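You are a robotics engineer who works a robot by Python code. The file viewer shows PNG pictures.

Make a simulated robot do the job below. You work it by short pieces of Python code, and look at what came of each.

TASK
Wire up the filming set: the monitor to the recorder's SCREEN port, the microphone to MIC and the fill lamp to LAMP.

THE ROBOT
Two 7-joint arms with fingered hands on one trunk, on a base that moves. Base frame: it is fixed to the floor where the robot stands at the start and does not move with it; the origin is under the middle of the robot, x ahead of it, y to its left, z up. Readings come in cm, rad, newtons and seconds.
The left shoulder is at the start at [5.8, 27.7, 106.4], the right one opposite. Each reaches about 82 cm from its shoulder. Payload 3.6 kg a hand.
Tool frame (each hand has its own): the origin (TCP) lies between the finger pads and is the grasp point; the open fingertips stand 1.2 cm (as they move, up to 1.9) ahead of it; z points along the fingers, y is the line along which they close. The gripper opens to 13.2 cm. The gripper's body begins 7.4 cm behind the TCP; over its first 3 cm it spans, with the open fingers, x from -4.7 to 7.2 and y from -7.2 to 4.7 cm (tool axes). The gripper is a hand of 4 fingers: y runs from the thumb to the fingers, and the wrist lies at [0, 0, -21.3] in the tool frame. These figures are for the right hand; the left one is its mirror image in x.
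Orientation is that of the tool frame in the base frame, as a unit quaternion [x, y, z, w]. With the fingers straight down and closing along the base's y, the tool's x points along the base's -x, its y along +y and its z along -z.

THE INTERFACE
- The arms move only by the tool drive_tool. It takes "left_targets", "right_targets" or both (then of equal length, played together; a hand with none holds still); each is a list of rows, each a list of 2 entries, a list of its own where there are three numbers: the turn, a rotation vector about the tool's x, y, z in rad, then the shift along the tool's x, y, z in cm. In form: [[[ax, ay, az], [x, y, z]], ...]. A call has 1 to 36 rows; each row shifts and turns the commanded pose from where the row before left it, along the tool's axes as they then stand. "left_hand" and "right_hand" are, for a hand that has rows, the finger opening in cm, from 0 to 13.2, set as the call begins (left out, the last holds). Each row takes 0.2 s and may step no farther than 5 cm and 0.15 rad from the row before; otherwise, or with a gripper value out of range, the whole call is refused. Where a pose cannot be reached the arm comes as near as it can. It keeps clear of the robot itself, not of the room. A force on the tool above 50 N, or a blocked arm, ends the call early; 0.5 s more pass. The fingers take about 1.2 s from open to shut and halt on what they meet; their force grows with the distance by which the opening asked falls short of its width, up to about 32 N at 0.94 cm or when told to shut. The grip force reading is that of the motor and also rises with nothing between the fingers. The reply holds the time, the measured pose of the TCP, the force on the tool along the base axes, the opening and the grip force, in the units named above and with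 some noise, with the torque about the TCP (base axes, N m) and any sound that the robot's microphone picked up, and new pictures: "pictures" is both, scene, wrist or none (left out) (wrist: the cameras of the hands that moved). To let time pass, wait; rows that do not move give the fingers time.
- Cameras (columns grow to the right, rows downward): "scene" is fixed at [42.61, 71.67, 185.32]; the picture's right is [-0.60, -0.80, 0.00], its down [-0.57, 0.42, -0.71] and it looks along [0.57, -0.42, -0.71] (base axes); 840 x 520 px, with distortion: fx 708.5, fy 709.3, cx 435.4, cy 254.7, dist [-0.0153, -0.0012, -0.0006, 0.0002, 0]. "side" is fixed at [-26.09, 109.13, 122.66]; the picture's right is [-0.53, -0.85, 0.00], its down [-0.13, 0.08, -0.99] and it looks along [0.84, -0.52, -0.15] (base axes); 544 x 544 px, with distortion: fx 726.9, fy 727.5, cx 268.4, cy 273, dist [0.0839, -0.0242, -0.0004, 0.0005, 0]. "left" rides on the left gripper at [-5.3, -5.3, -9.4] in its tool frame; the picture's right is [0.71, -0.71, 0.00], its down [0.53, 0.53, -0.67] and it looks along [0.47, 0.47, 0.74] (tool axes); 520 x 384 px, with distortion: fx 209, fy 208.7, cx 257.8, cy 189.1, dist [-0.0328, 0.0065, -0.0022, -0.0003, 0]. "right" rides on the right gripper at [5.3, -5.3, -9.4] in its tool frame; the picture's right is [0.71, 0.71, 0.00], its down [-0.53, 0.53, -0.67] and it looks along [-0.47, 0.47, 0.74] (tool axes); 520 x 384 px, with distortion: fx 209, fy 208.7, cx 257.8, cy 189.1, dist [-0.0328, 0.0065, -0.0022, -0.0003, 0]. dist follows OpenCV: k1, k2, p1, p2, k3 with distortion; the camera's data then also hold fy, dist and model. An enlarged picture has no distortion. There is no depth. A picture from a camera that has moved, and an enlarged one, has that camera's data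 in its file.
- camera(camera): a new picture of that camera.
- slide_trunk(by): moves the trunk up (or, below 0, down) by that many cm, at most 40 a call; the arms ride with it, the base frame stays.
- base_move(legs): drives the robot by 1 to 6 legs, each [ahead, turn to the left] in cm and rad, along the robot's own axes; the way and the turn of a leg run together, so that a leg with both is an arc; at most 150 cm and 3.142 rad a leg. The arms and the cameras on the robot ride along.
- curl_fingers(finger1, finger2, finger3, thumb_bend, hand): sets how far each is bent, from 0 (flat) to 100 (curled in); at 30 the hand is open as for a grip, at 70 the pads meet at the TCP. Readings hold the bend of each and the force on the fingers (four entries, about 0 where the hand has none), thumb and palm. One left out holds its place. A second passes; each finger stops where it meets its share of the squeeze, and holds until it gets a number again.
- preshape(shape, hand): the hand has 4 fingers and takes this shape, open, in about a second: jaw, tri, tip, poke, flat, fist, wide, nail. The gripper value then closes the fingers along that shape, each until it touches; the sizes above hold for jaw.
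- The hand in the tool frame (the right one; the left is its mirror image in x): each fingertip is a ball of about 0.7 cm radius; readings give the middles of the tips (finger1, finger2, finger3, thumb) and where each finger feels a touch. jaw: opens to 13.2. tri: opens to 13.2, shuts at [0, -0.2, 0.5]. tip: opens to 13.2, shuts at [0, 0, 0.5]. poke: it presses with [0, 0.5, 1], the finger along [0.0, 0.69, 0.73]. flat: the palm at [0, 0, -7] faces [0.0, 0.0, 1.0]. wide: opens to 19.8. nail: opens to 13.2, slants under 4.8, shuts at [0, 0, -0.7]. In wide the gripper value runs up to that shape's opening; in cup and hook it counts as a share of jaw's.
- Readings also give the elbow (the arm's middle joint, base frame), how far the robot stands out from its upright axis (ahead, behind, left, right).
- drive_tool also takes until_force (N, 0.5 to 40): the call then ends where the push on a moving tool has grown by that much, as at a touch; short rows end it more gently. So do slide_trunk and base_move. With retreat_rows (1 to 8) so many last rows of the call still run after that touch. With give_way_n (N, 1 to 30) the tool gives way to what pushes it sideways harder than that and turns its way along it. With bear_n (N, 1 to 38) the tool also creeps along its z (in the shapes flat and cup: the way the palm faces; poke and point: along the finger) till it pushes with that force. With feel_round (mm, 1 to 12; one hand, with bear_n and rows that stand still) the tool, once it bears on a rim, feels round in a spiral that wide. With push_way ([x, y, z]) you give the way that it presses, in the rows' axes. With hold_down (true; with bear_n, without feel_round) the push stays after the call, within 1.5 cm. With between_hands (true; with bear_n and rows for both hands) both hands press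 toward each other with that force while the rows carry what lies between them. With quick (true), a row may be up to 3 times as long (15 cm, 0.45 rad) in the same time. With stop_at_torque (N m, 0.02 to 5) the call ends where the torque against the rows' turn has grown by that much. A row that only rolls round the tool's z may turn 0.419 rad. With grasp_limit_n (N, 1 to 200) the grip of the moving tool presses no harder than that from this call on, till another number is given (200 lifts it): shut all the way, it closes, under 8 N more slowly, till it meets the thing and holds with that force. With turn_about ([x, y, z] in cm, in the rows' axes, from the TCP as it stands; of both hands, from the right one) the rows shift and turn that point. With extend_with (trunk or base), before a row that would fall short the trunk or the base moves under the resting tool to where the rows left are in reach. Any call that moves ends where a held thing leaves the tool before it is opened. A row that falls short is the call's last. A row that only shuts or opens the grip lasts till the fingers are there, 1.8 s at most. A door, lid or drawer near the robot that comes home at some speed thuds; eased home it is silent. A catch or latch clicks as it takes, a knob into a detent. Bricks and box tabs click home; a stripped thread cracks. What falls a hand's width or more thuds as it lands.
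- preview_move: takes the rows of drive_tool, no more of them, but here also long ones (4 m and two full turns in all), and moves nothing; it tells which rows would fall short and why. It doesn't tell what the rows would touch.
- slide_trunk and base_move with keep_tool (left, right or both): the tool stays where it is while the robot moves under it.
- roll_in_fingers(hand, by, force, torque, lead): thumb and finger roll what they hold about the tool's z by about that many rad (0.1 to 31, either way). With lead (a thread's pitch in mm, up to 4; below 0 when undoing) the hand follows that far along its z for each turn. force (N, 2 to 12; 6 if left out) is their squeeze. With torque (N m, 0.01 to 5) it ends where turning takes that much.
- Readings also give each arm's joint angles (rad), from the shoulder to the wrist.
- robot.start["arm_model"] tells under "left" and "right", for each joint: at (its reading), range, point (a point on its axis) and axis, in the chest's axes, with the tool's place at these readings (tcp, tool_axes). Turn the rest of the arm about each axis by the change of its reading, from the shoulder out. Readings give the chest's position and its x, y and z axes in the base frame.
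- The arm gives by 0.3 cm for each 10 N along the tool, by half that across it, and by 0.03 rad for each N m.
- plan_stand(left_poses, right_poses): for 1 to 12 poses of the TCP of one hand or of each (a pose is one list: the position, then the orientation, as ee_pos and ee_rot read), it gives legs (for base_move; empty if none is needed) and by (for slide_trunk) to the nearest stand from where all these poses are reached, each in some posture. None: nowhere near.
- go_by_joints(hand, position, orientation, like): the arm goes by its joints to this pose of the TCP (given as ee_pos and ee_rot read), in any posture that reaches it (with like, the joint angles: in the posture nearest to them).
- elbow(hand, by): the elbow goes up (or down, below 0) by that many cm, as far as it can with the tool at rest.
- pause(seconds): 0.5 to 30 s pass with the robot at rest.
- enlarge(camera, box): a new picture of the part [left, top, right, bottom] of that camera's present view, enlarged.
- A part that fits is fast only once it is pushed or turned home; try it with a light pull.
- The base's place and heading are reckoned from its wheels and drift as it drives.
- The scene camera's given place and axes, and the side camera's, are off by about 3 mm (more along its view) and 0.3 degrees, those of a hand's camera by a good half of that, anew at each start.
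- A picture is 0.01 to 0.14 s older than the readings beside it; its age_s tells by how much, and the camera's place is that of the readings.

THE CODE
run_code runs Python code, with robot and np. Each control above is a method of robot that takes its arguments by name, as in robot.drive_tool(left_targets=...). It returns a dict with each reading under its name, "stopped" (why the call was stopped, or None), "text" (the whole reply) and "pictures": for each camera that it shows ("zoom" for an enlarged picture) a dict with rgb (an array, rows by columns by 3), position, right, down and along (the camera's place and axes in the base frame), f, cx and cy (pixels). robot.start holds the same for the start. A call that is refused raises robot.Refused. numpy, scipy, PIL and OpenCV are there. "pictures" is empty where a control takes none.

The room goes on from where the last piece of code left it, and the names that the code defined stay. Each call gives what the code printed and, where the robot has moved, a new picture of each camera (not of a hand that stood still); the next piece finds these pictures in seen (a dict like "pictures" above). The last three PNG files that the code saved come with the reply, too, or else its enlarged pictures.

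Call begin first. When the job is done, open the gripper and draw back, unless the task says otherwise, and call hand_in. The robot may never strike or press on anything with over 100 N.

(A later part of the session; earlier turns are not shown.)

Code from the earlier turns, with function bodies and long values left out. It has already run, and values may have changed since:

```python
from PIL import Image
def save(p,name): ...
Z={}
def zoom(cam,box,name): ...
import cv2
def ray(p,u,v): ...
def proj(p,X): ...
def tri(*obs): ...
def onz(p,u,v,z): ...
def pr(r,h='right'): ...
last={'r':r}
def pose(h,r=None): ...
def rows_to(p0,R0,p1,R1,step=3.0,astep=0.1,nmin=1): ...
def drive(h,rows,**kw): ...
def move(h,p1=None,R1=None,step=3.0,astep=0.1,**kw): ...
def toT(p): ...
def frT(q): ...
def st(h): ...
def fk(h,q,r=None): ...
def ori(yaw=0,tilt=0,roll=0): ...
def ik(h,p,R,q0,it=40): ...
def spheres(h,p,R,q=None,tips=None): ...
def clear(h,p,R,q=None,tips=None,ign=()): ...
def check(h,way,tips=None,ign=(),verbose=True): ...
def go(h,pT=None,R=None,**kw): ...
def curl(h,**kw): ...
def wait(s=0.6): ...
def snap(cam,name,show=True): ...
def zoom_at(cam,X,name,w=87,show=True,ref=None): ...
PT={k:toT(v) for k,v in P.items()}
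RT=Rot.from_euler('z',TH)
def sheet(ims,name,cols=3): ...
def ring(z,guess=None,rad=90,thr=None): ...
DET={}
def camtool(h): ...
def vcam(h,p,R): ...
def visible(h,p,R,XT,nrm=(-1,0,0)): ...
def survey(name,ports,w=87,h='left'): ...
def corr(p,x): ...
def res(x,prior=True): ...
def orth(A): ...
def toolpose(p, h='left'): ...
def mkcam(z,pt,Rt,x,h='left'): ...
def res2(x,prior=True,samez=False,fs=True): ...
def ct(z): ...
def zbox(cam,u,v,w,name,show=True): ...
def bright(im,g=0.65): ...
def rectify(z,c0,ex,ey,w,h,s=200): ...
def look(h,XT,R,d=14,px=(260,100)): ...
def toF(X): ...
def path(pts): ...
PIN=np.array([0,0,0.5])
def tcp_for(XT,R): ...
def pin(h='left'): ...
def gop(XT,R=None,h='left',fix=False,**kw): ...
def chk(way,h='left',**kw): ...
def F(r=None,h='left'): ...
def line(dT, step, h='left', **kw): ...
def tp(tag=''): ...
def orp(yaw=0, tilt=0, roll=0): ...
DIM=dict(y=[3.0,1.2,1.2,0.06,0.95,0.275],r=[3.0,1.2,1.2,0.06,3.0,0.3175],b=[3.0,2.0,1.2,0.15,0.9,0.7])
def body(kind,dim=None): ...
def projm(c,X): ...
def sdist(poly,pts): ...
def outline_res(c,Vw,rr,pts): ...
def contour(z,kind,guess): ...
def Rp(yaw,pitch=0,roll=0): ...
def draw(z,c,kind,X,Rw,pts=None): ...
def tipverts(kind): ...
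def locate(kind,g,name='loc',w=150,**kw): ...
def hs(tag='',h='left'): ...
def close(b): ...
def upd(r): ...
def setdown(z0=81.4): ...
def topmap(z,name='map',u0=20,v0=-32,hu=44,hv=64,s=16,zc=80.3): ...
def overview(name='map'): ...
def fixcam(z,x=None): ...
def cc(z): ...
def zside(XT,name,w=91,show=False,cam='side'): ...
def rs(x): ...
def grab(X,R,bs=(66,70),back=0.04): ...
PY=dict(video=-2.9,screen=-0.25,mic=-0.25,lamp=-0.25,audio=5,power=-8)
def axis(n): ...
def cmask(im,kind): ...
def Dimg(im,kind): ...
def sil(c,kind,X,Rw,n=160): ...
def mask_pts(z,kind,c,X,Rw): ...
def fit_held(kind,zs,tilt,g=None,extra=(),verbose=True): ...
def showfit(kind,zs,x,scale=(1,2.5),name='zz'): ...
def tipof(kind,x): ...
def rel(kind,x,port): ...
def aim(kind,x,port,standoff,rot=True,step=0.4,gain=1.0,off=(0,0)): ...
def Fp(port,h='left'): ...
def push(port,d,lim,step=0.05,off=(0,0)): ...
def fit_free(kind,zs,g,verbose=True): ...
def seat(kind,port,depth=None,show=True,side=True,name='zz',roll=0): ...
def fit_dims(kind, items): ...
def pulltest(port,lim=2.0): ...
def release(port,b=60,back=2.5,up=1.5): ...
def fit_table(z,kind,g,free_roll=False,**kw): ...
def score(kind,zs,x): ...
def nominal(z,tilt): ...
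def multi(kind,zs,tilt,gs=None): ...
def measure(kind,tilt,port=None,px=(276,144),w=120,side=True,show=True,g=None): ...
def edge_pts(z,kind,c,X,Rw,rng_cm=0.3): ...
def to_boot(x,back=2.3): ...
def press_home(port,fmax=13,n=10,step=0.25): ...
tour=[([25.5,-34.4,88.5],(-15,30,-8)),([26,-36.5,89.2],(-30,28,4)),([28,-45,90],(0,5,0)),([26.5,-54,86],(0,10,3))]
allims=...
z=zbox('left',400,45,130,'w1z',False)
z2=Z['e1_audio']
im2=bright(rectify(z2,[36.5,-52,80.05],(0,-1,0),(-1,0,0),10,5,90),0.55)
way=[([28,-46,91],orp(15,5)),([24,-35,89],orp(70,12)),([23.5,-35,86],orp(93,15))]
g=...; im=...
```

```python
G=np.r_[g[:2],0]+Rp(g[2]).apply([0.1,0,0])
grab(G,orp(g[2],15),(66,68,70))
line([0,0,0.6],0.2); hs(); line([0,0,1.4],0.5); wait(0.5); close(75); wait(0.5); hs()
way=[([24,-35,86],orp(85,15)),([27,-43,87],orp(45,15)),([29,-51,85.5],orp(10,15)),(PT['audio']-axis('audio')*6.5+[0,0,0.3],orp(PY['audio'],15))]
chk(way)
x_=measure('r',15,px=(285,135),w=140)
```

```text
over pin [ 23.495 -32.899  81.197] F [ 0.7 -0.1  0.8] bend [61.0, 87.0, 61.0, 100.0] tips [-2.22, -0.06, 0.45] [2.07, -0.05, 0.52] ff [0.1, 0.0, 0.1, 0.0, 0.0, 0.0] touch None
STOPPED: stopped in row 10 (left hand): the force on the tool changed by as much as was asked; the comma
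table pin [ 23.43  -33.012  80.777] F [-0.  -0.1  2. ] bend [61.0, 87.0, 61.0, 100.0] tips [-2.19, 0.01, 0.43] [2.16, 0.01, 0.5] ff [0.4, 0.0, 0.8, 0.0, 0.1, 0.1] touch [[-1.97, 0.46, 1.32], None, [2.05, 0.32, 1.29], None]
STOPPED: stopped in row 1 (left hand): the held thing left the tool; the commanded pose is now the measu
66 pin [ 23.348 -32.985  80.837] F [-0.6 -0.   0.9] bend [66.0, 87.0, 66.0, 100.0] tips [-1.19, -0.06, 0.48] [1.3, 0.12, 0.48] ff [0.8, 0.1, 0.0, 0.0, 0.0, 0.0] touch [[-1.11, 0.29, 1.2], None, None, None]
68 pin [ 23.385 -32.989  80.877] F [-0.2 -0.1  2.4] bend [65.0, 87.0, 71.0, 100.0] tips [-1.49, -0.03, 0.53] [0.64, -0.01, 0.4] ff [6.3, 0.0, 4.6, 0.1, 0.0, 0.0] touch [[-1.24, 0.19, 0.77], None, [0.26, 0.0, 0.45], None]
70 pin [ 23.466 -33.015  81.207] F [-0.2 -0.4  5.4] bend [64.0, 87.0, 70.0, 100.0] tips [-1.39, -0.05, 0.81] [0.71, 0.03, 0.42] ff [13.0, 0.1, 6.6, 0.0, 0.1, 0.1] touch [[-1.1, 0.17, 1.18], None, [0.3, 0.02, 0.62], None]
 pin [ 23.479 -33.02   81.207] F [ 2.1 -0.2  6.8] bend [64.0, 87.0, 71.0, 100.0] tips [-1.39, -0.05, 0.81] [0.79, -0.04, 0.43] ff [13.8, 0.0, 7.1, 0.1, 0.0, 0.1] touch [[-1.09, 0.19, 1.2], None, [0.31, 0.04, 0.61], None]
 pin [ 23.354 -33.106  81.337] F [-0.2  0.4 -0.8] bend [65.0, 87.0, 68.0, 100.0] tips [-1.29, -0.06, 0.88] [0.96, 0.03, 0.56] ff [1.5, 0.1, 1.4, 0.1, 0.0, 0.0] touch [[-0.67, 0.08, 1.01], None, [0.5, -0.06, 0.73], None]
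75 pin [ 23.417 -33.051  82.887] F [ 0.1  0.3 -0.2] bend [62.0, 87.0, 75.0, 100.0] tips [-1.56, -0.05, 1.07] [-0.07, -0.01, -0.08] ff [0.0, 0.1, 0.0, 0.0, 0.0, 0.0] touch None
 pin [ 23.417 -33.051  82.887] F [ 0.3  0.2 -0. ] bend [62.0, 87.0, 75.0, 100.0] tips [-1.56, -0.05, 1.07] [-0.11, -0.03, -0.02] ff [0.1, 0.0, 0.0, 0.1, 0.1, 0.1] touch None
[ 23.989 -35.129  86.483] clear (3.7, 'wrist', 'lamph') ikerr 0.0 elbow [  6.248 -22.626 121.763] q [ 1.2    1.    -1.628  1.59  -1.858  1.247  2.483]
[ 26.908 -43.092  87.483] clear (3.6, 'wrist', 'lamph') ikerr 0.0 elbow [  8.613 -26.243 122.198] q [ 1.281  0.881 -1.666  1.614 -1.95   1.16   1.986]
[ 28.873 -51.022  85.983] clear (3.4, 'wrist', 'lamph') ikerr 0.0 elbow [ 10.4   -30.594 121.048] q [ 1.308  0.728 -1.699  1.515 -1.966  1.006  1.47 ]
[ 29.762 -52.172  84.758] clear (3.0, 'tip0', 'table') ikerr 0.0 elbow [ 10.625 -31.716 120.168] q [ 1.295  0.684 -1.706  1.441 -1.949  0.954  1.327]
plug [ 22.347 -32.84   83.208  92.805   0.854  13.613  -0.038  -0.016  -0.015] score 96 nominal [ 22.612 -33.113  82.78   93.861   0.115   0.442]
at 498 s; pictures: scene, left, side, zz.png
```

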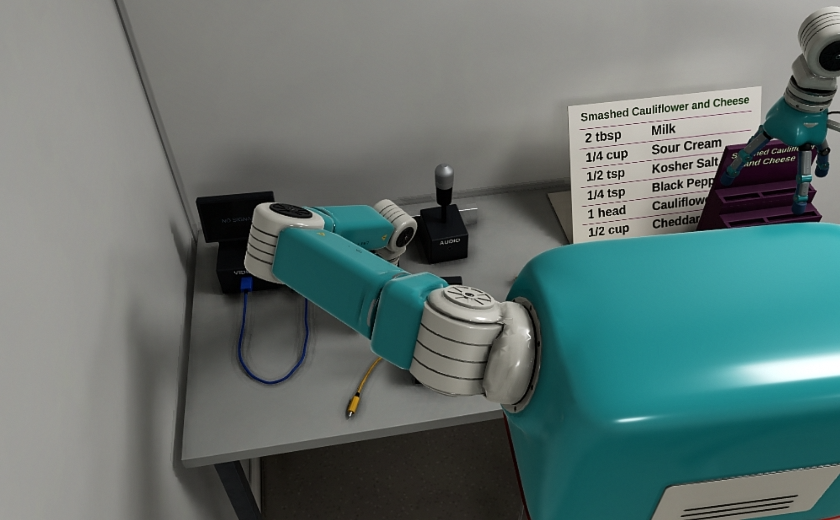

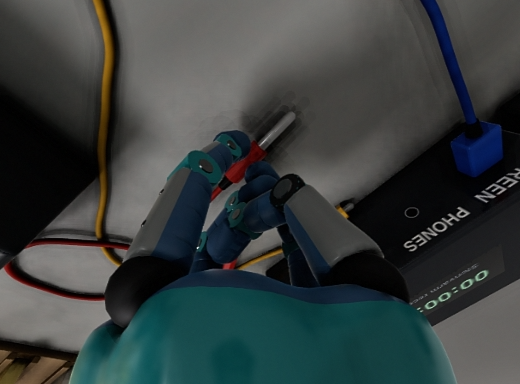

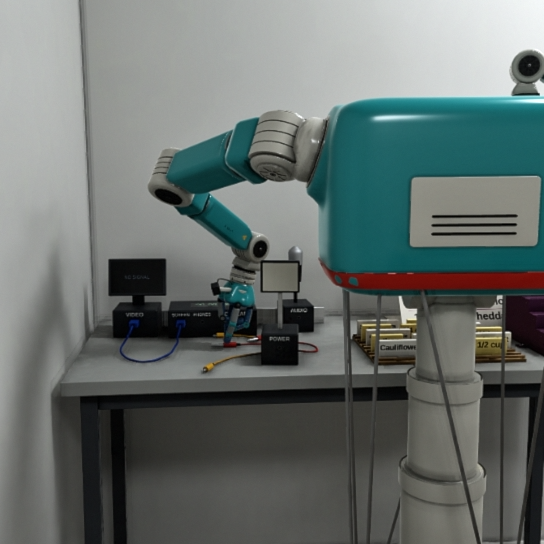

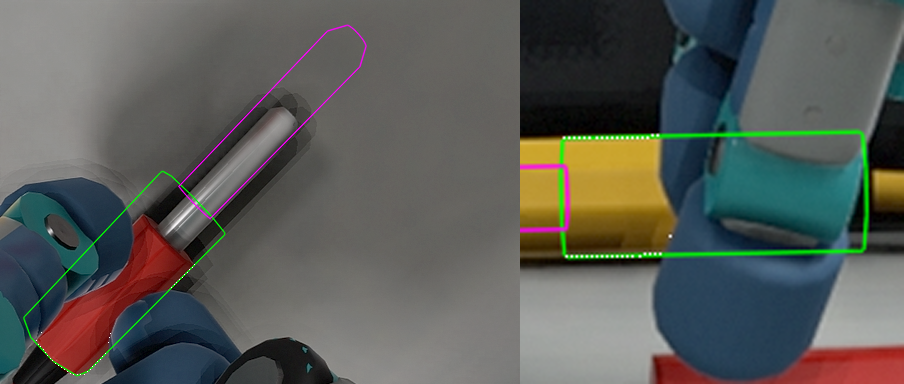

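```python
def Dimg(im,kind):
    im=cv2.GaussianBlur(np.asarray(im).astype(np.float32),(0,0),1.0); R_,G,B=im[...,0],im[...,1],im[...,2]
    return {'b':R_-2*G+B,'r':np.maximum(R_-2*G+B,0)*(R_>B),'y':np.maximum((R_+G)/2-B,0)*(G>0.45*R_)}[kind]
curl('left',finger1=61,finger3=61); wait(0.5)
gop([23.3,-35,86],orp(93,15),step=1.0); wait(0.5)
g,im=locate('r',(23.0,-33,93),free_roll=True); sheet([im],'zz')
def lower(X,R,back=0.12):
    gop([X[0],X[1],81.5],R,step=1.0); wait(0.5); p=snap('left','tmp',False); pt,Rt=toolpose(p)[:2]; p=toT(pt+Rt.apply(PIN)); line([X[0]-p[0],X[1]-p[1],81.25-p[2]],0.3)
    line([0,0,-0.9],0.04,until_force=1.5); hs('table')
    r=line([0,0,back],0.2); wait(0.5)
    for k in range(3):
        ff=last['r']['left_finger forces']
        if max(ff[0],ff[2])<0.25: break
        line([0,0,0.05],0.05); wait(0.5)
    hs('clear')
```

```text
plug [ 23.384 -33.724  92.597  -4.404] res 0.12
at 502 s; pictures: scene, left, side, zz.png
```

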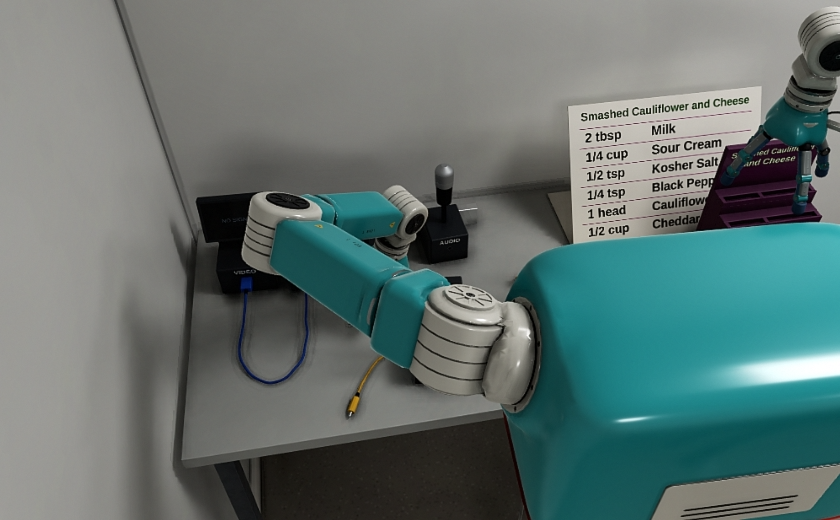

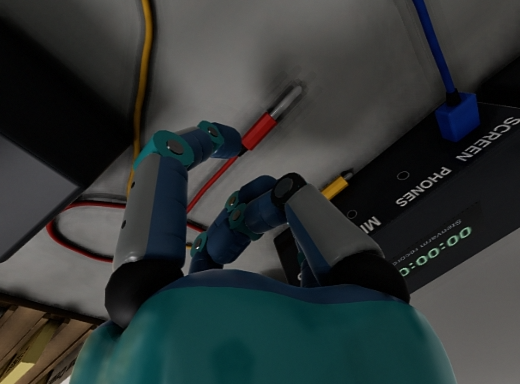

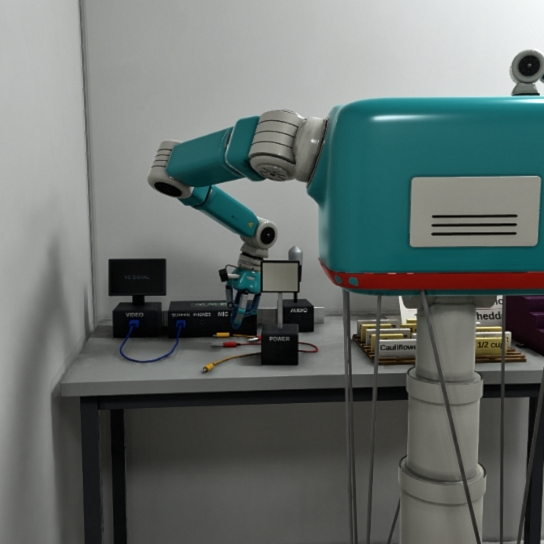

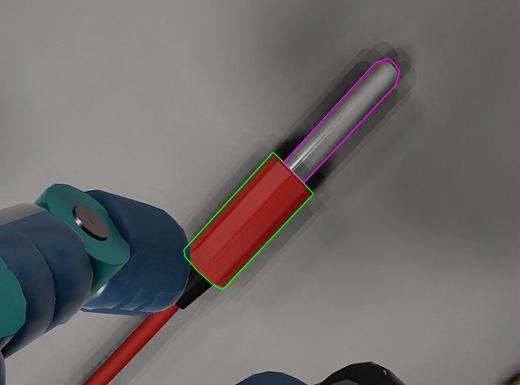

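```python
G=np.r_[g[:2],0]+Rp(g[2]).apply([0.1,0,0])
lower(G,orp(g[2],15))
for b in (64,66,68,70): close(b)
wait(0.5); hs()
```

```text
STOPPED: stopped in row 12 (left hand): the force on the tool changed by as much as was asked; the comma
table pin [ 23.336 -33.492  80.917] F [-0.1 -0.   1.4] bend [61.0, 87.0, 61.0, 100.0] tips [-2.13, 0.06, 0.45] [2.2, 0.03, 0.53] ff [0.0, 0.1, 0.9, 0.0, 0.1, 0.0] touch [None, None, [2.19, 0.34, 1.33], None]
clear pin [ 23.337 -33.536  80.957] F [ 0.1 -0.1 -0.1] bend [61.0, 87.0, 61.0, 100.0] tips [-2.25, 0.07, 0.49] [2.23, 0.01, 0.54] ff [0.0, 0.0, 0.0, 0.1, 0.1, 0.0] touch None
64 pin [ 23.328 -33.541  80.957] F [ 0.2 -0.1 -0.3] bend [64.0, 87.0, 64.0, 100.0] tips [-1.72, 0.06, 0.57] [1.73, -0.04, 0.44] ff [0.0, 0.0, 0.0, 0.1, 0.0, 0.1] touch None
66 pin [ 23.341 -33.545  80.957] F [-0.3  0.1  0.1] bend [66.0, 87.0, 66.0, 100.0] tips [-1.43, 0.02, 0.42] [1.31, 0.05, 0.5] ff [0.0, 0.0, 0.0, 0.1, 0.0, 0.1] touch None
68 pin [ 23.322 -33.532  80.957] F [-0.1 -0.1  0.6] bend [68.0, 87.0, 68.0, 100.0] tips [-1.0, -0.02, 0.55] [1.01, -0.08, 0.53] ff [4.2, 0.1, 4.2, 0.1, 0.0, 0.1] touch [[-0.6, -0.02, 0.72], None, [0.63, 0.02, 0.77], None]
70 pin [ 23.222 -33.596  81.257] F [-0.6 -0.1  3.6] bend [69.0, 87.0, 64.0, 100.0] tips [-0.74, 0.01, 0.68] [1.47, 0.08, 0.82] ff [7.5, 0.1, 6.7, 0.1, 0.1, 0.0] touch [[-0.36, 0.04, 0.79], None, [1.01, 0.1, 1.04], None]
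 pin [ 23.211 -33.579  81.227] F [-1.6  0.1  3.2] bend [69.0, 87.0, 64.0, 100.0] tips [-0.73, 0.08, 0.73] [1.41, 0.08, 0.74] ff [8.2, 0.0, 6.0, 0.0, 0.0, 0.1] touch [[-0.28, -0.02, 0.76], None, [0.99, -0.02, 0.79], None]
at 513 s; pictures: scene, left, side
```

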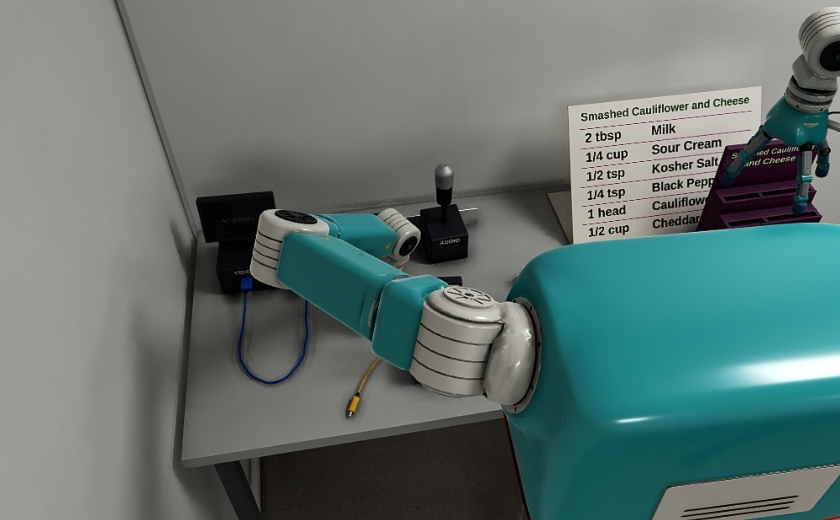

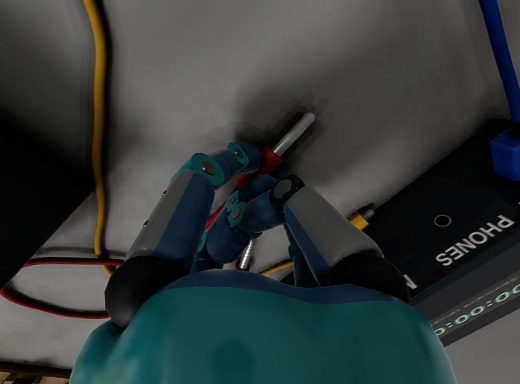

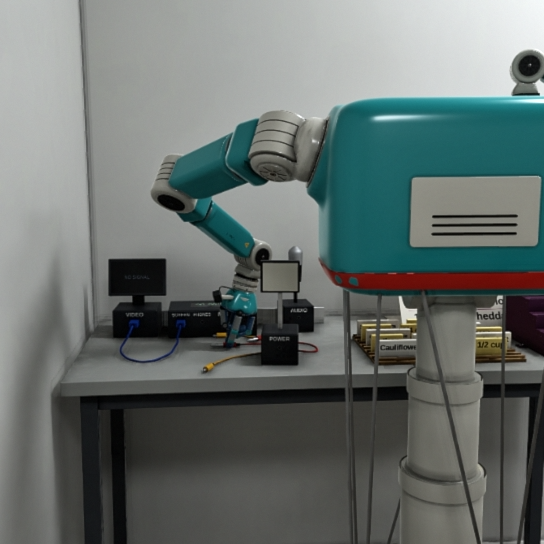

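```python
curl('left',finger1=62,finger3=62); wait(0.5); hs()
a=zbox('left',285,135,140,'loc',False); g,e,im=fit_table(a,'r',g[:3],free_roll=True); print(g,e)
pt,Rt=toolpose(a)[:2]; p=toT(pt+Rt.apply(PIN)); G=np.r_[g[:2],p[2]]+Rp(g[2]).apply([0.1,0,0]); print(G-p); line(G-p,0.1); wait(0.5); hs()
for b in (66,68,73): close(b)
wait(0.5); hs(); sheet([im],'zz')
```

```text
pin [ 23.258 -33.668  81.047] F [-0.5 -0.1  1.6] bend [62.0, 87.0, 63.0, 100.0] tips [-1.77, -0.02, 0.69] [1.73, -0.04, 0.6] ff [2.9, 0.0, 0.1, 0.0, 0.1, 0.0] touch [[-1.62, 0.37, 1.56], None, None, None]
[ 23.105 -33.853  94.087   0.033] 0.23350367914716402
[-0.119 -0.032  0.   ]
STOPPED: stopped in row 2 (left hand): the held thing left the tool; the commanded pose is now the measu
 pin [ 23.41  -33.656  81.127] F [ 0.1 -0.2  2.1] bend [63.0, 87.0, 61.0, 100.0] tips [-1.69, -0.04, 0.65] [1.9, -0.03, 0.81] ff [0.0, 0.0, 3.0, 0.1, 0.0, 0.0] touch [None, None, [1.86, 0.41, 1.59], None]
66 pin [ 23.298 -33.613  81.137] F [ 0.5 -0.3  0.9] bend [67.0, 87.0, 68.0, 100.0] tips [-1.34, 0.05, 0.38] [1.03, 0.0, 0.51] ff [1.9, 0.0, 1.9, 0.0, 0.0, 0.1] touch [[-0.69, 0.04, 0.57], None, [0.54, 0.03, 0.48], None]
68 pin [ 23.344 -33.702  81.107] F [-0.1 -0.3  0.9] bend [68.0, 87.0, 66.0, 100.0] tips [-0.87, 0.01, 0.59] [1.24, -0.01, 0.67] ff [3.6, 0.1, 3.8, 0.0, 0.0, 0.1] touch [[-0.49, 0.01, 0.72], None, [0.67, 0.13, 0.8], None]
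73 pin [ 23.322 -33.702  81.067] F [ 0.1 -0.3  0.5] bend [68.0, 87.0, 67.0, 100.0] tips [-0.93, -0.01, 0.49] [1.14, -0.09, 0.57] ff [6.9, 0.0, 7.0, 0.0, 0.0, 0.0] touch [[-0.55, 0.01, 0.72], None, [0.68, 0.05, 0.73], None]
 pin [ 23.322 -33.702  81.067] F [0.2 0.6 0.6] bend [68.0, 87.0, 67.0, 100.0] tips [-0.93, -0.01, 0.49] [1.14, -0.09, 0.57] ff [6.9, 0.0, 7.0, 0.0, 0.1, 0.0] touch [[-0.46, -0.03, 0.67], None, [0.75, 0.0, 0.76], None]
at 520 s; pictures: scene, side, zz.png
```

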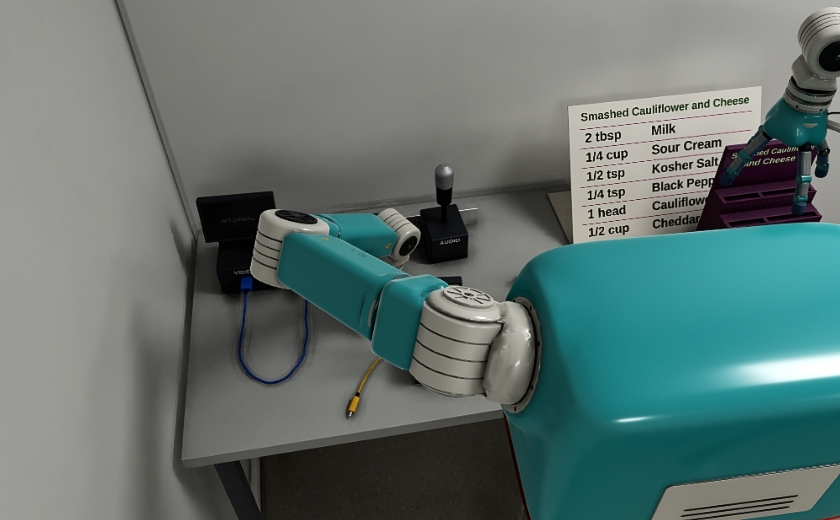

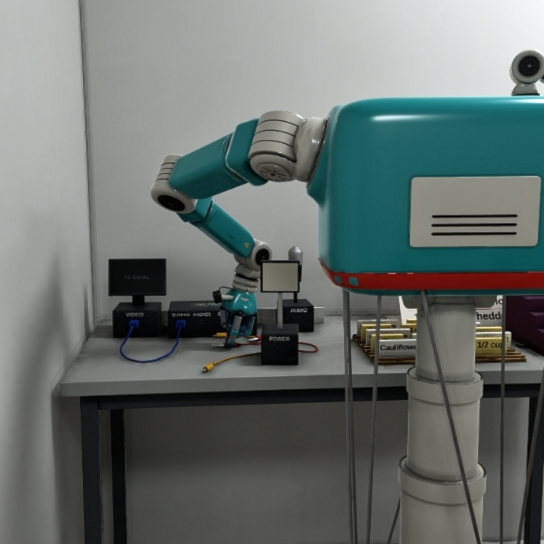

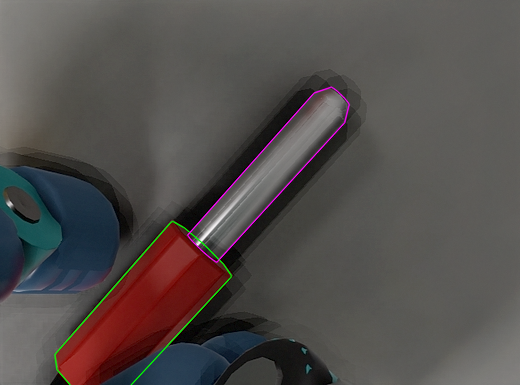

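```python
curl('left',finger1=61,finger3=61); line([0,0,1.0],0.3); wait(0.5); curl('left',finger1=61,finger3=61)
a=zbox('left',280,140,140,'loc',False); g,e,im=fit_table(a,'r',g[:3],free_roll=True); print(g,e)
G=np.r_[g[:2],0]+Rp(g[2]).apply([0.1,0,0])
lower(G,orp(g[2],15),back=0.1)
for b in (64,66,68,73): close(b)
wait(0.5); hs()
line([0,0,0.6],0.2); line([0,0,1.0],0.5); wait(0.5); hs()
x_=measure('r',15,px=(285,135),w=140)
```

```text
[ 23.315 -33.72   94.747   1.527] 0.15109550360430551
STOPPED: stopped in row 12 (left hand): the force on the tool changed by as much as was asked; the comma
table pin [ 23.208 -33.534  80.947] F [-0.5  0.8  2.5] bend [61.0, 87.0, 61.0, 100.0] tips [-2.2, 0.07, 0.56] [2.22, 0.03, 0.52] ff [3.2, 0.0, 0.1, 0.0, 0.0, 0.0] touch [[-2.05, 0.46, 1.36], None, None, None]
clear pin [ 23.227 -33.526  80.957] F [-0.6 -0.   0.1] bend [61.0, 87.0, 61.0, 100.0] tips [-2.27, 0.02, 0.45] [2.22, 0.03, 0.52] ff [0.0, 0.0, 0.1, 0.1, 0.1, 0.0] touch None
64 pin [ 23.227 -33.502  80.967] F [-0.  -0.1  0. ] bend [64.0, 87.0, 65.0, 100.0] tips [-1.74, -0.02, 0.49] [1.49, -0.06, 0.43] ff [0.0, 0.0, 0.0, 0.0, 0.1, 0.0] touch None
66 pin [ 23.227 -33.526  80.967] F [-0.  -0.4 -0.1] bend [66.0, 87.0, 66.0, 100.0] tips [-1.24, 0.0, 0.5] [1.33, 0.03, 0.5] ff [0.0, 0.0, 0.0, 0.0, 0.1, 0.0] touch None
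68 pin [ 23.227 -33.502  80.947] F [-0.1  0.1  0.8] bend [67.0, 87.0, 68.0, 100.0] tips [-1.07, 0.0, 0.49] [1.05, 0.0, 0.42] ff [4.8, 0.1, 4.8, 0.1, 0.0, 0.0] touch [[-0.72, 0.02, 0.65], None, [0.53, 0.05, 0.6], None]
73 pin [ 23.241 -33.53   80.997] F [ 0.3 -0.   0.6] bend [67.0, 87.0, 68.0, 100.0] tips [-1.18, 0.02, 0.56] [1.05, 0.0, 0.42] ff [8.4, 0.0, 7.7, 0.1, 0.0, 0.1] touch [[-0.66, -0.01, 0.77], None, [0.59, -0.01, 0.61], None]
 pin [ 23.241 -33.53   80.997] F [ 0.4 -0.   0.5] bend [67.0, 87.0, 68.0, 100.0] tips [-1.18, 0.02, 0.56] [1.05, 0.0, 0.42] ff [8.4, 0.0, 7.8, 0.0, 0.0, 0.0] touch [[-0.74, -0.09, 0.72], None, [0.63, -0.04, 0.54], None]
 pin [ 23.257 -33.409  82.527] F [ 0.1 -0.3 -0.3] bend [67.0, 87.0, 68.0, 100.0] tips [-1.18, 0.02, 0.56] [1.05, 0.0, 0.42] ff [7.6, 0.0, 7.5, 0.0, 0.1, 0.1] touch [[-0.67, 0.0, 0.57], None, [0.61, 0.07, 0.59], None]
plug [ 23.275 -33.761  82.138  93.45    0.11    5.655  -0.008  -0.     -0.017] score 155 nominal [ 23.254 -33.553  82.398  94.473  -0.076  -0.14 ]
at 536 s; pictures: scene, left, side, zz.png
```

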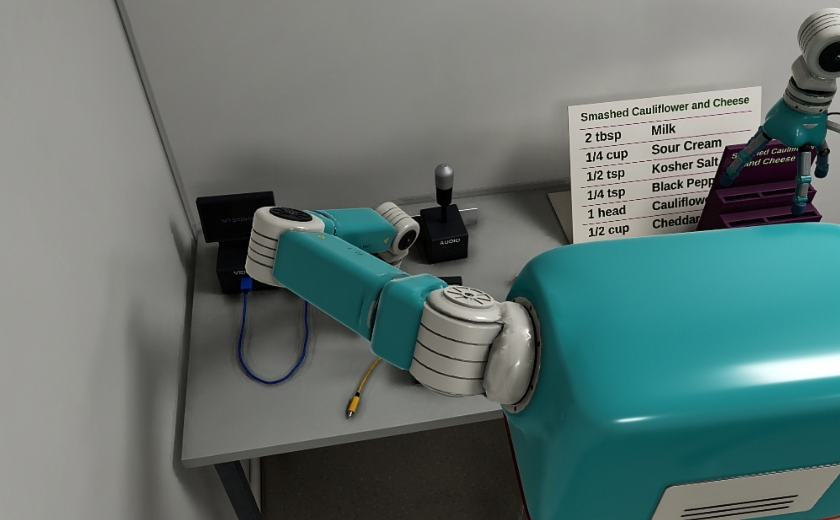

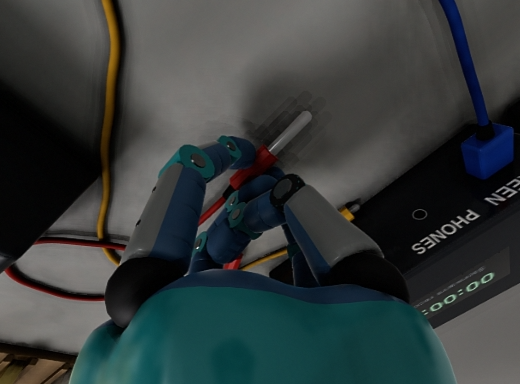

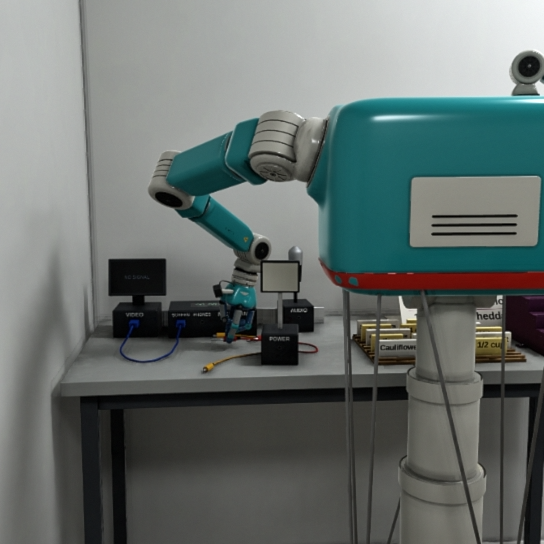

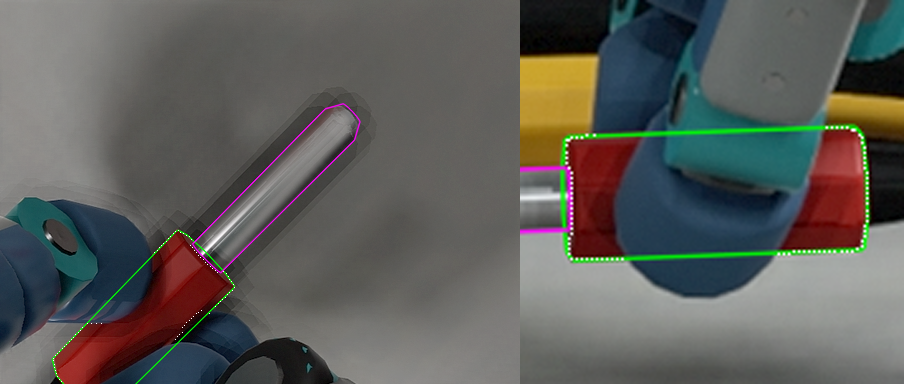

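```python
line([0,0,-1.3],0.3); wait(0.5); hs()
for k in range(5):
    line([0,0,-0.2],0.05,until_force=8); wait(0.5); hs(k)
    if F()[2]>13: break
line([0,0,1.0],0.1); line([0,0,1.2],0.4); wait(0.5); hs()
x_=measure('r',15,px=(285,135),w=140)
```

```text
pin [ 23.204 -33.481  81.257] F [ 0.1 -0.2 -0.2] bend [67.0, 86.0, 68.0, 100.0] tips [-1.18, 0.02, 0.56] [1.05, 0.0, 0.42] ff [7.5, 0.0, 7.4, 0.0, 0.1, 0.0] touch [[-0.7, -0.02, 0.56], None, [0.6, 0.0, 0.71], None]
0 pin [ 23.294 -33.48   81.087] F [ 0.  -0.1 -0.1] bend [67.0, 87.0, 68.0, 100.0] tips [-1.18, 0.02, 0.56] [1.05, 0.0, 0.42] ff [7.6, 0.0, 7.5, 0.0, 0.1, 0.1] touch [[-0.7, 0.06, 0.58], None, [0.64, -0.03, 0.66], None]
1 pin [ 23.256 -33.386  80.967] F [-0.3 -0.   3.9] bend [67.0, 87.0, 68.0, 100.0] tips [-1.18, 0.02, 0.56] [1.05, 0.0, 0.42] ff [11.5, 0.0, 8.4, 0.0, 0.0, 0.0] touch [[-0.79, 0.07, 0.81], None, [0.59, 0.01, 0.55], None]
2 pin [ 23.247 -33.39   80.957] F [-0.5  0.2  5.9] bend [67.0, 87.0, 68.0, 100.0] tips [-1.18, 0.02, 0.56] [1.05, 0.0, 0.42] ff [13.5, 0.0, 8.9, 0.1, 0.0, 0.1] touch [[-0.75, 0.16, 0.84], None, [0.59, -0.11, 0.56], None]
3 pin [ 23.232 -33.385  80.937] F [-1.4  1.2 10.3] bend [67.0, 87.0, 68.0, 100.0] tips [-1.18, 0.02, 0.56] [1.05, 0.0, 0.42] ff [17.2, 0.0, 10.0, 0.0, 0.0, 0.0] touch [[-0.78, 0.21, 0.97], None, [0.66, 0.07, 0.48], None]
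STOPPED: stopped in row 4 (left hand): the held thing left the tool; the commanded pose is now the measu
4 pin [ 23.29  -33.39   80.967] F [-1.3  0.3  4.8] bend [67.0, 86.0, 68.0, 100.0] tips [-1.18, 0.02, 0.56] [1.05, 0.0, 0.42] ff [11.9, 0.1, 7.9, 0.0, 0.0, 0.0] touch [[-0.84, 0.03, 0.93], None, [0.54, 0.01, 0.61], None]
 pin [ 23.316 -33.288  83.047] F [ 0.3 -0.1 -0.8] bend [67.0, 87.0, 68.0, 100.0] tips [-1.18, 0.02, 0.56] [1.05, 0.0, 0.42] ff [7.9, 0.1, 7.7, 0.0, 0.0, 0.0] touch [[-0.69, 0.06, 0.59], None, [0.57, 0.03, 0.65], None]
plug [ 23.349 -33.609  82.681  93.613   0.178   8.259  -0.012   0.032  -0.038] score 144 nominal [ 23.332 -33.369  82.892  94.564  -0.139  -0.094]
at 550 s; pictures: scene, left, side, zz.png
```

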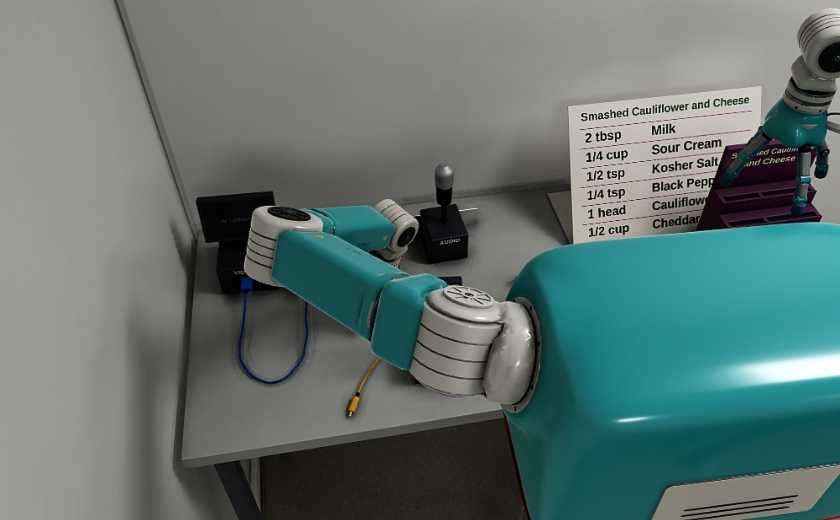

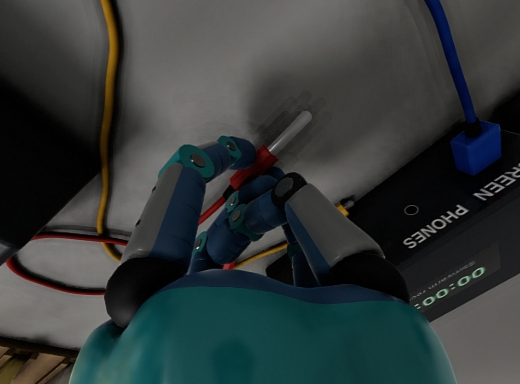

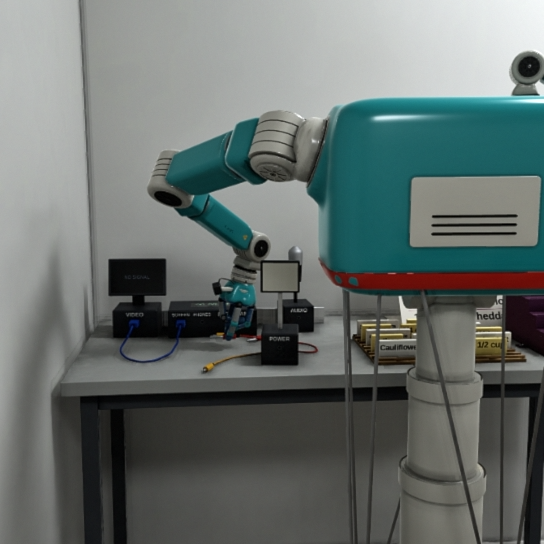

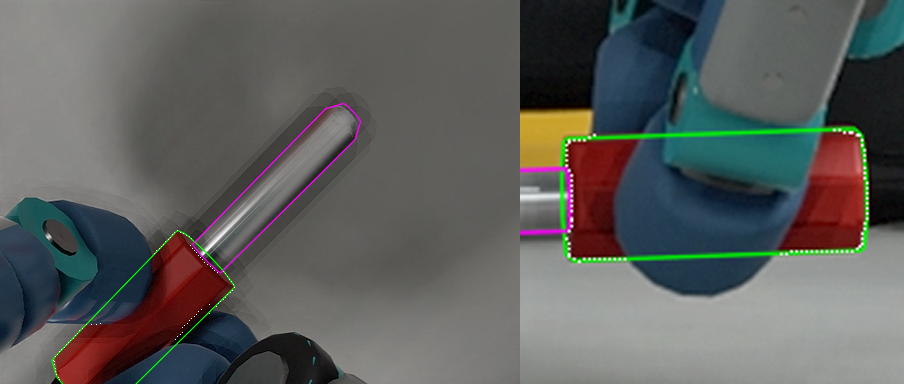

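```python
way=[([24,-35,85.5],orp(85,15)),([27,-43,86],orp(45,15)),([29,-51,85],orp(10,15)),(PT['audio']-axis('audio')*6.0+[0,0,0.4],orp(PY['audio'],15))]
if chk(way)>1.5:
    for w_ in way:
        r=gop(*w_,step=1.0,astep=0.08)
        if r['stopped']: break
    wait(0.6); hs(); st('left')
    x_=measure('r',15,'audio',px=(285,135),w=140)
```

```text
[ 23.989 -35.129  85.983] clear (3.4, 'wrist', 'lamph') ikerr 0.0 elbow [  6.105 -22.594 121.053] q [ 1.172  0.991 -1.6    1.577 -1.877  1.256  2.477]
[ 26.908 -43.092  86.483] clear (3.2, 'wrist', 'lamph') ikerr 0.0 elbow [  8.504 -26.327 121.21 ] q [ 1.248  0.866 -1.646  1.591 -1.974  1.16   1.98 ]
[ 28.873 -51.022  85.483] clear (3.0, 'wrist', 'lamph') ikerr 0.0 elbow [ 10.272 -30.585 120.419] q [ 1.286  0.72  -1.682  1.501 -1.981  1.011  1.463]
[ 30.261 -52.143  84.858] clear (3.6, 'tip0', 'table') ikerr 0.0 elbow [ 10.573 -31.784 119.881] q [ 1.285  0.677 -1.684  1.416 -1.945  0.963  1.299]
 pin [ 30.299 -52.181  84.398] F [-0. -0.  0.] bend [67.0, 86.0, 68.0, 100.0] tips [-1.18, 0.02, 0.56] [1.05, 0.0, 0.42] ff [7.7, 0.0, 7.7, 0.1, 0.0, 0.1] touch [[-0.69, 0.01, 0.65], None, [0.56, 0.06, 0.63], None]
left T [ 30.167 -52.188  84.88 ] elbow [ 10.501 -31.716 119.65 ] F [ 0.717 -0.078  0.3  ] q [ 1.278  0.689 -1.67   1.442 -1.97   0.974  1.321]
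plug [ 30.005 -52.089  84.047   3.357   1.545   2.654  -0.014  -0.025  -0.045] score 169 nominal [ 30.316 -52.11   84.248   3.56    0.374  -0.139]
tip rel. port (along,left,up) [-1.884  0.073  0.194] yaw,pitch,roll rel [0.057 1.545 2.654]
at 557 s; pictures: scene, left, side, zz.png
```

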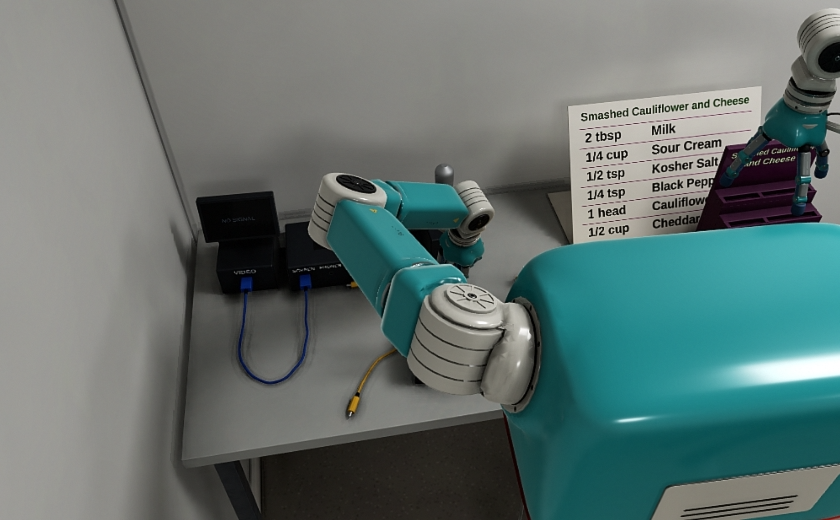

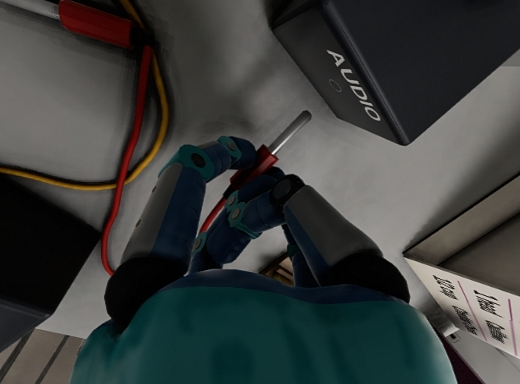

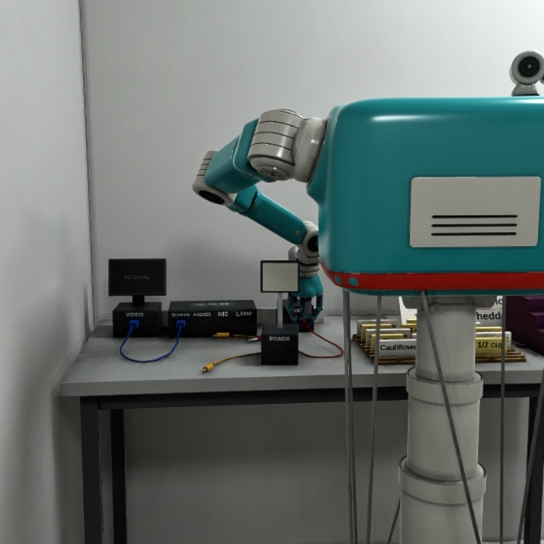

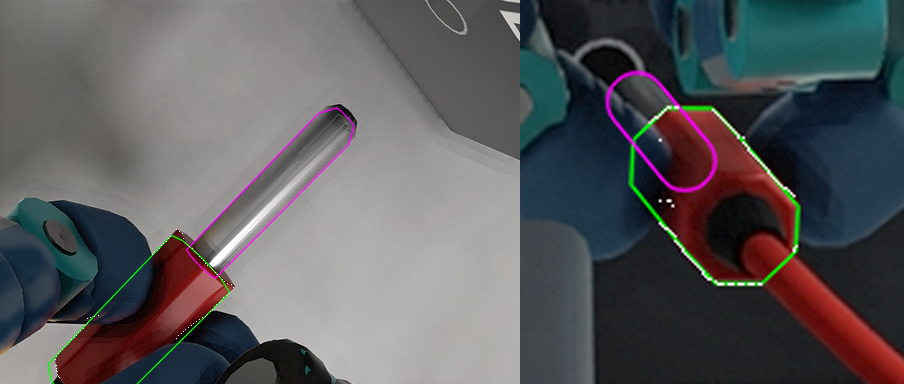

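```python
DIM['r'][0]=2.94; DIM['r'][4]=3.03; DIM['y'][0]=2.94; DIM['y'][4]=0.98
def tipof(kind,x): return x[:3]+Rp(*x[3:6]).apply([DIM[kind][0]/2+DIM[kind][4],0,0])
x_=measure('r',15,'audio',px=(285,135),w=140,g=x_,show=False)
g=aim('r',x_,'audio',0.3); hs()
x_=measure('r',15,'audio',px=(285,135),w=140,g=g)
```

```text
plug [ 30.033 -52.093  84.041   3.54    1.924   2.315  -0.015  -0.027  -0.052] score 171 nominal [ 30.316 -52.11   84.248   3.56    0.374  -0.139]
tip rel. port (along,left,up) [-1.857  0.082  0.217] yaw,pitch,roll rel [0.24  1.924 2.315]
 pin [ 31.982 -52.084  84.234] F [-0.   0.1  0. ] bend [67.0, 86.0, 68.0, 100.0] tips [-1.18, 0.02, 0.56] [1.05, 0.0, 0.42] ff [7.9, 0.0, 7.9, 0.1, 0.1, 0.0] touch [[-0.69, -0.03, 0.62], None, [0.62, -0.03, 0.6], None]
plug [ 31.631 -52.042  83.984   3.547   0.153   4.879  -0.006   0.02   -0.043] score 176 nominal [ 31.934 -52.035  84.143   3.305  -1.432   0.276]
tip rel. port (along,left,up) [-0.255  0.041  0.021] yaw,pitch,roll rel [0.247 0.153 4.879]
at 559 s; pictures: scene, left, side, zz.png
```

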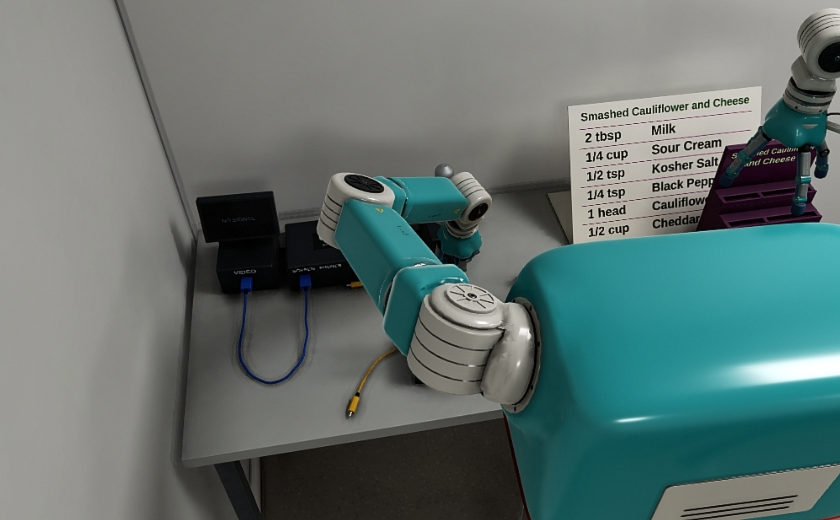

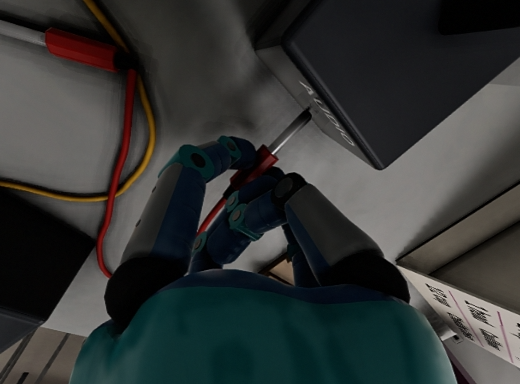

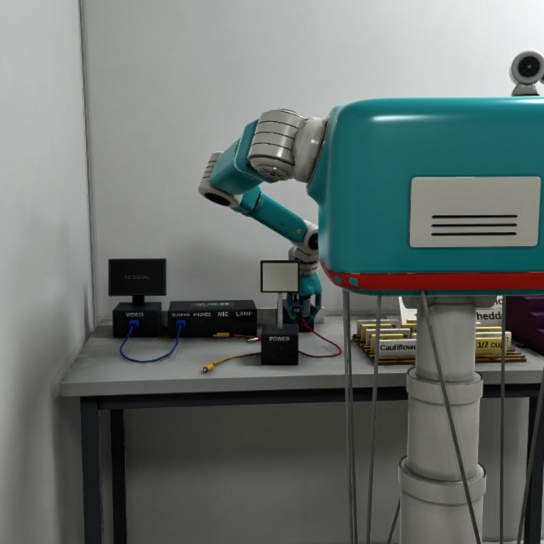

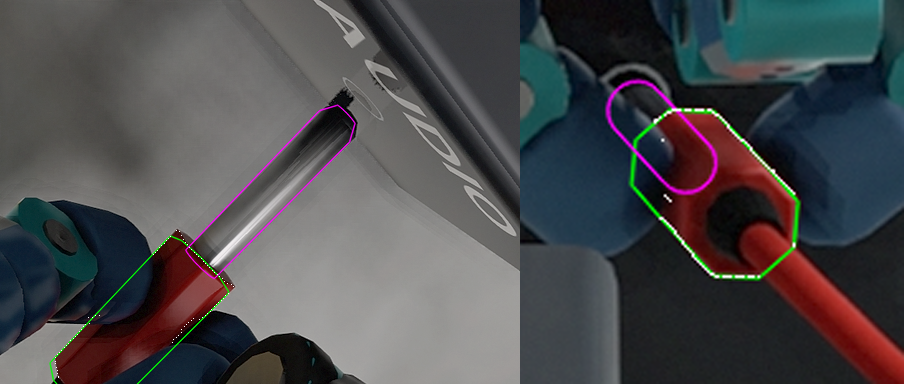

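```python
push('audio',0.8,3.0,off=(-0.04,-0.01))
if Fp('audio')[0]>-2.5: push('audio',1.0,3.0)
hs()
p_=pin(); g=x_[:6].copy(); g[:3]+=axis('audio')*((p_-[31.98,-52.08,84.23])@axis('audio'))
x_=measure('r',15,'audio',px=(285,135),w=140,g=g)
```

```text
moved [ 0.665 -0.162  0.07 ] F [ 0.2  0.5 -0.4] ff 7.8 7.7 []
STOPPED: stopped in row 14 (left hand): the force on the tool changed by as much as was asked; the comma
moved [ 0.698  0.105 -0.1  ] F [-1.1  0.1  0. ] ff 7.8 7.6 []
 pin [ 33.346 -52.062  84.204] F [-1.1  0.1  0. ] bend [67.0, 86.0, 68.0, 100.0] tips [-1.18, 0.02, 0.56] [1.05, 0.0, 0.42] ff [7.8, 0.0, 7.6, 0.0, 0.0, 0.0] touch [[-0.66, 0.02, 0.61], None, [0.62, -0.05, 0.63], None]
plug [ 32.97  -52.039  83.997   4.864   0.621   4.432  -0.007   0.024  -0.047] score 167 nominal [ 33.296 -52.045  84.106   3.311  -1.439   0.199]
tip rel. port (along,left,up) [1.079 0.071 0.07 ] yaw,pitch,roll rel [1.564 0.621 4.432]
at 567 s; pictures: scene, left, side, zz.png
```

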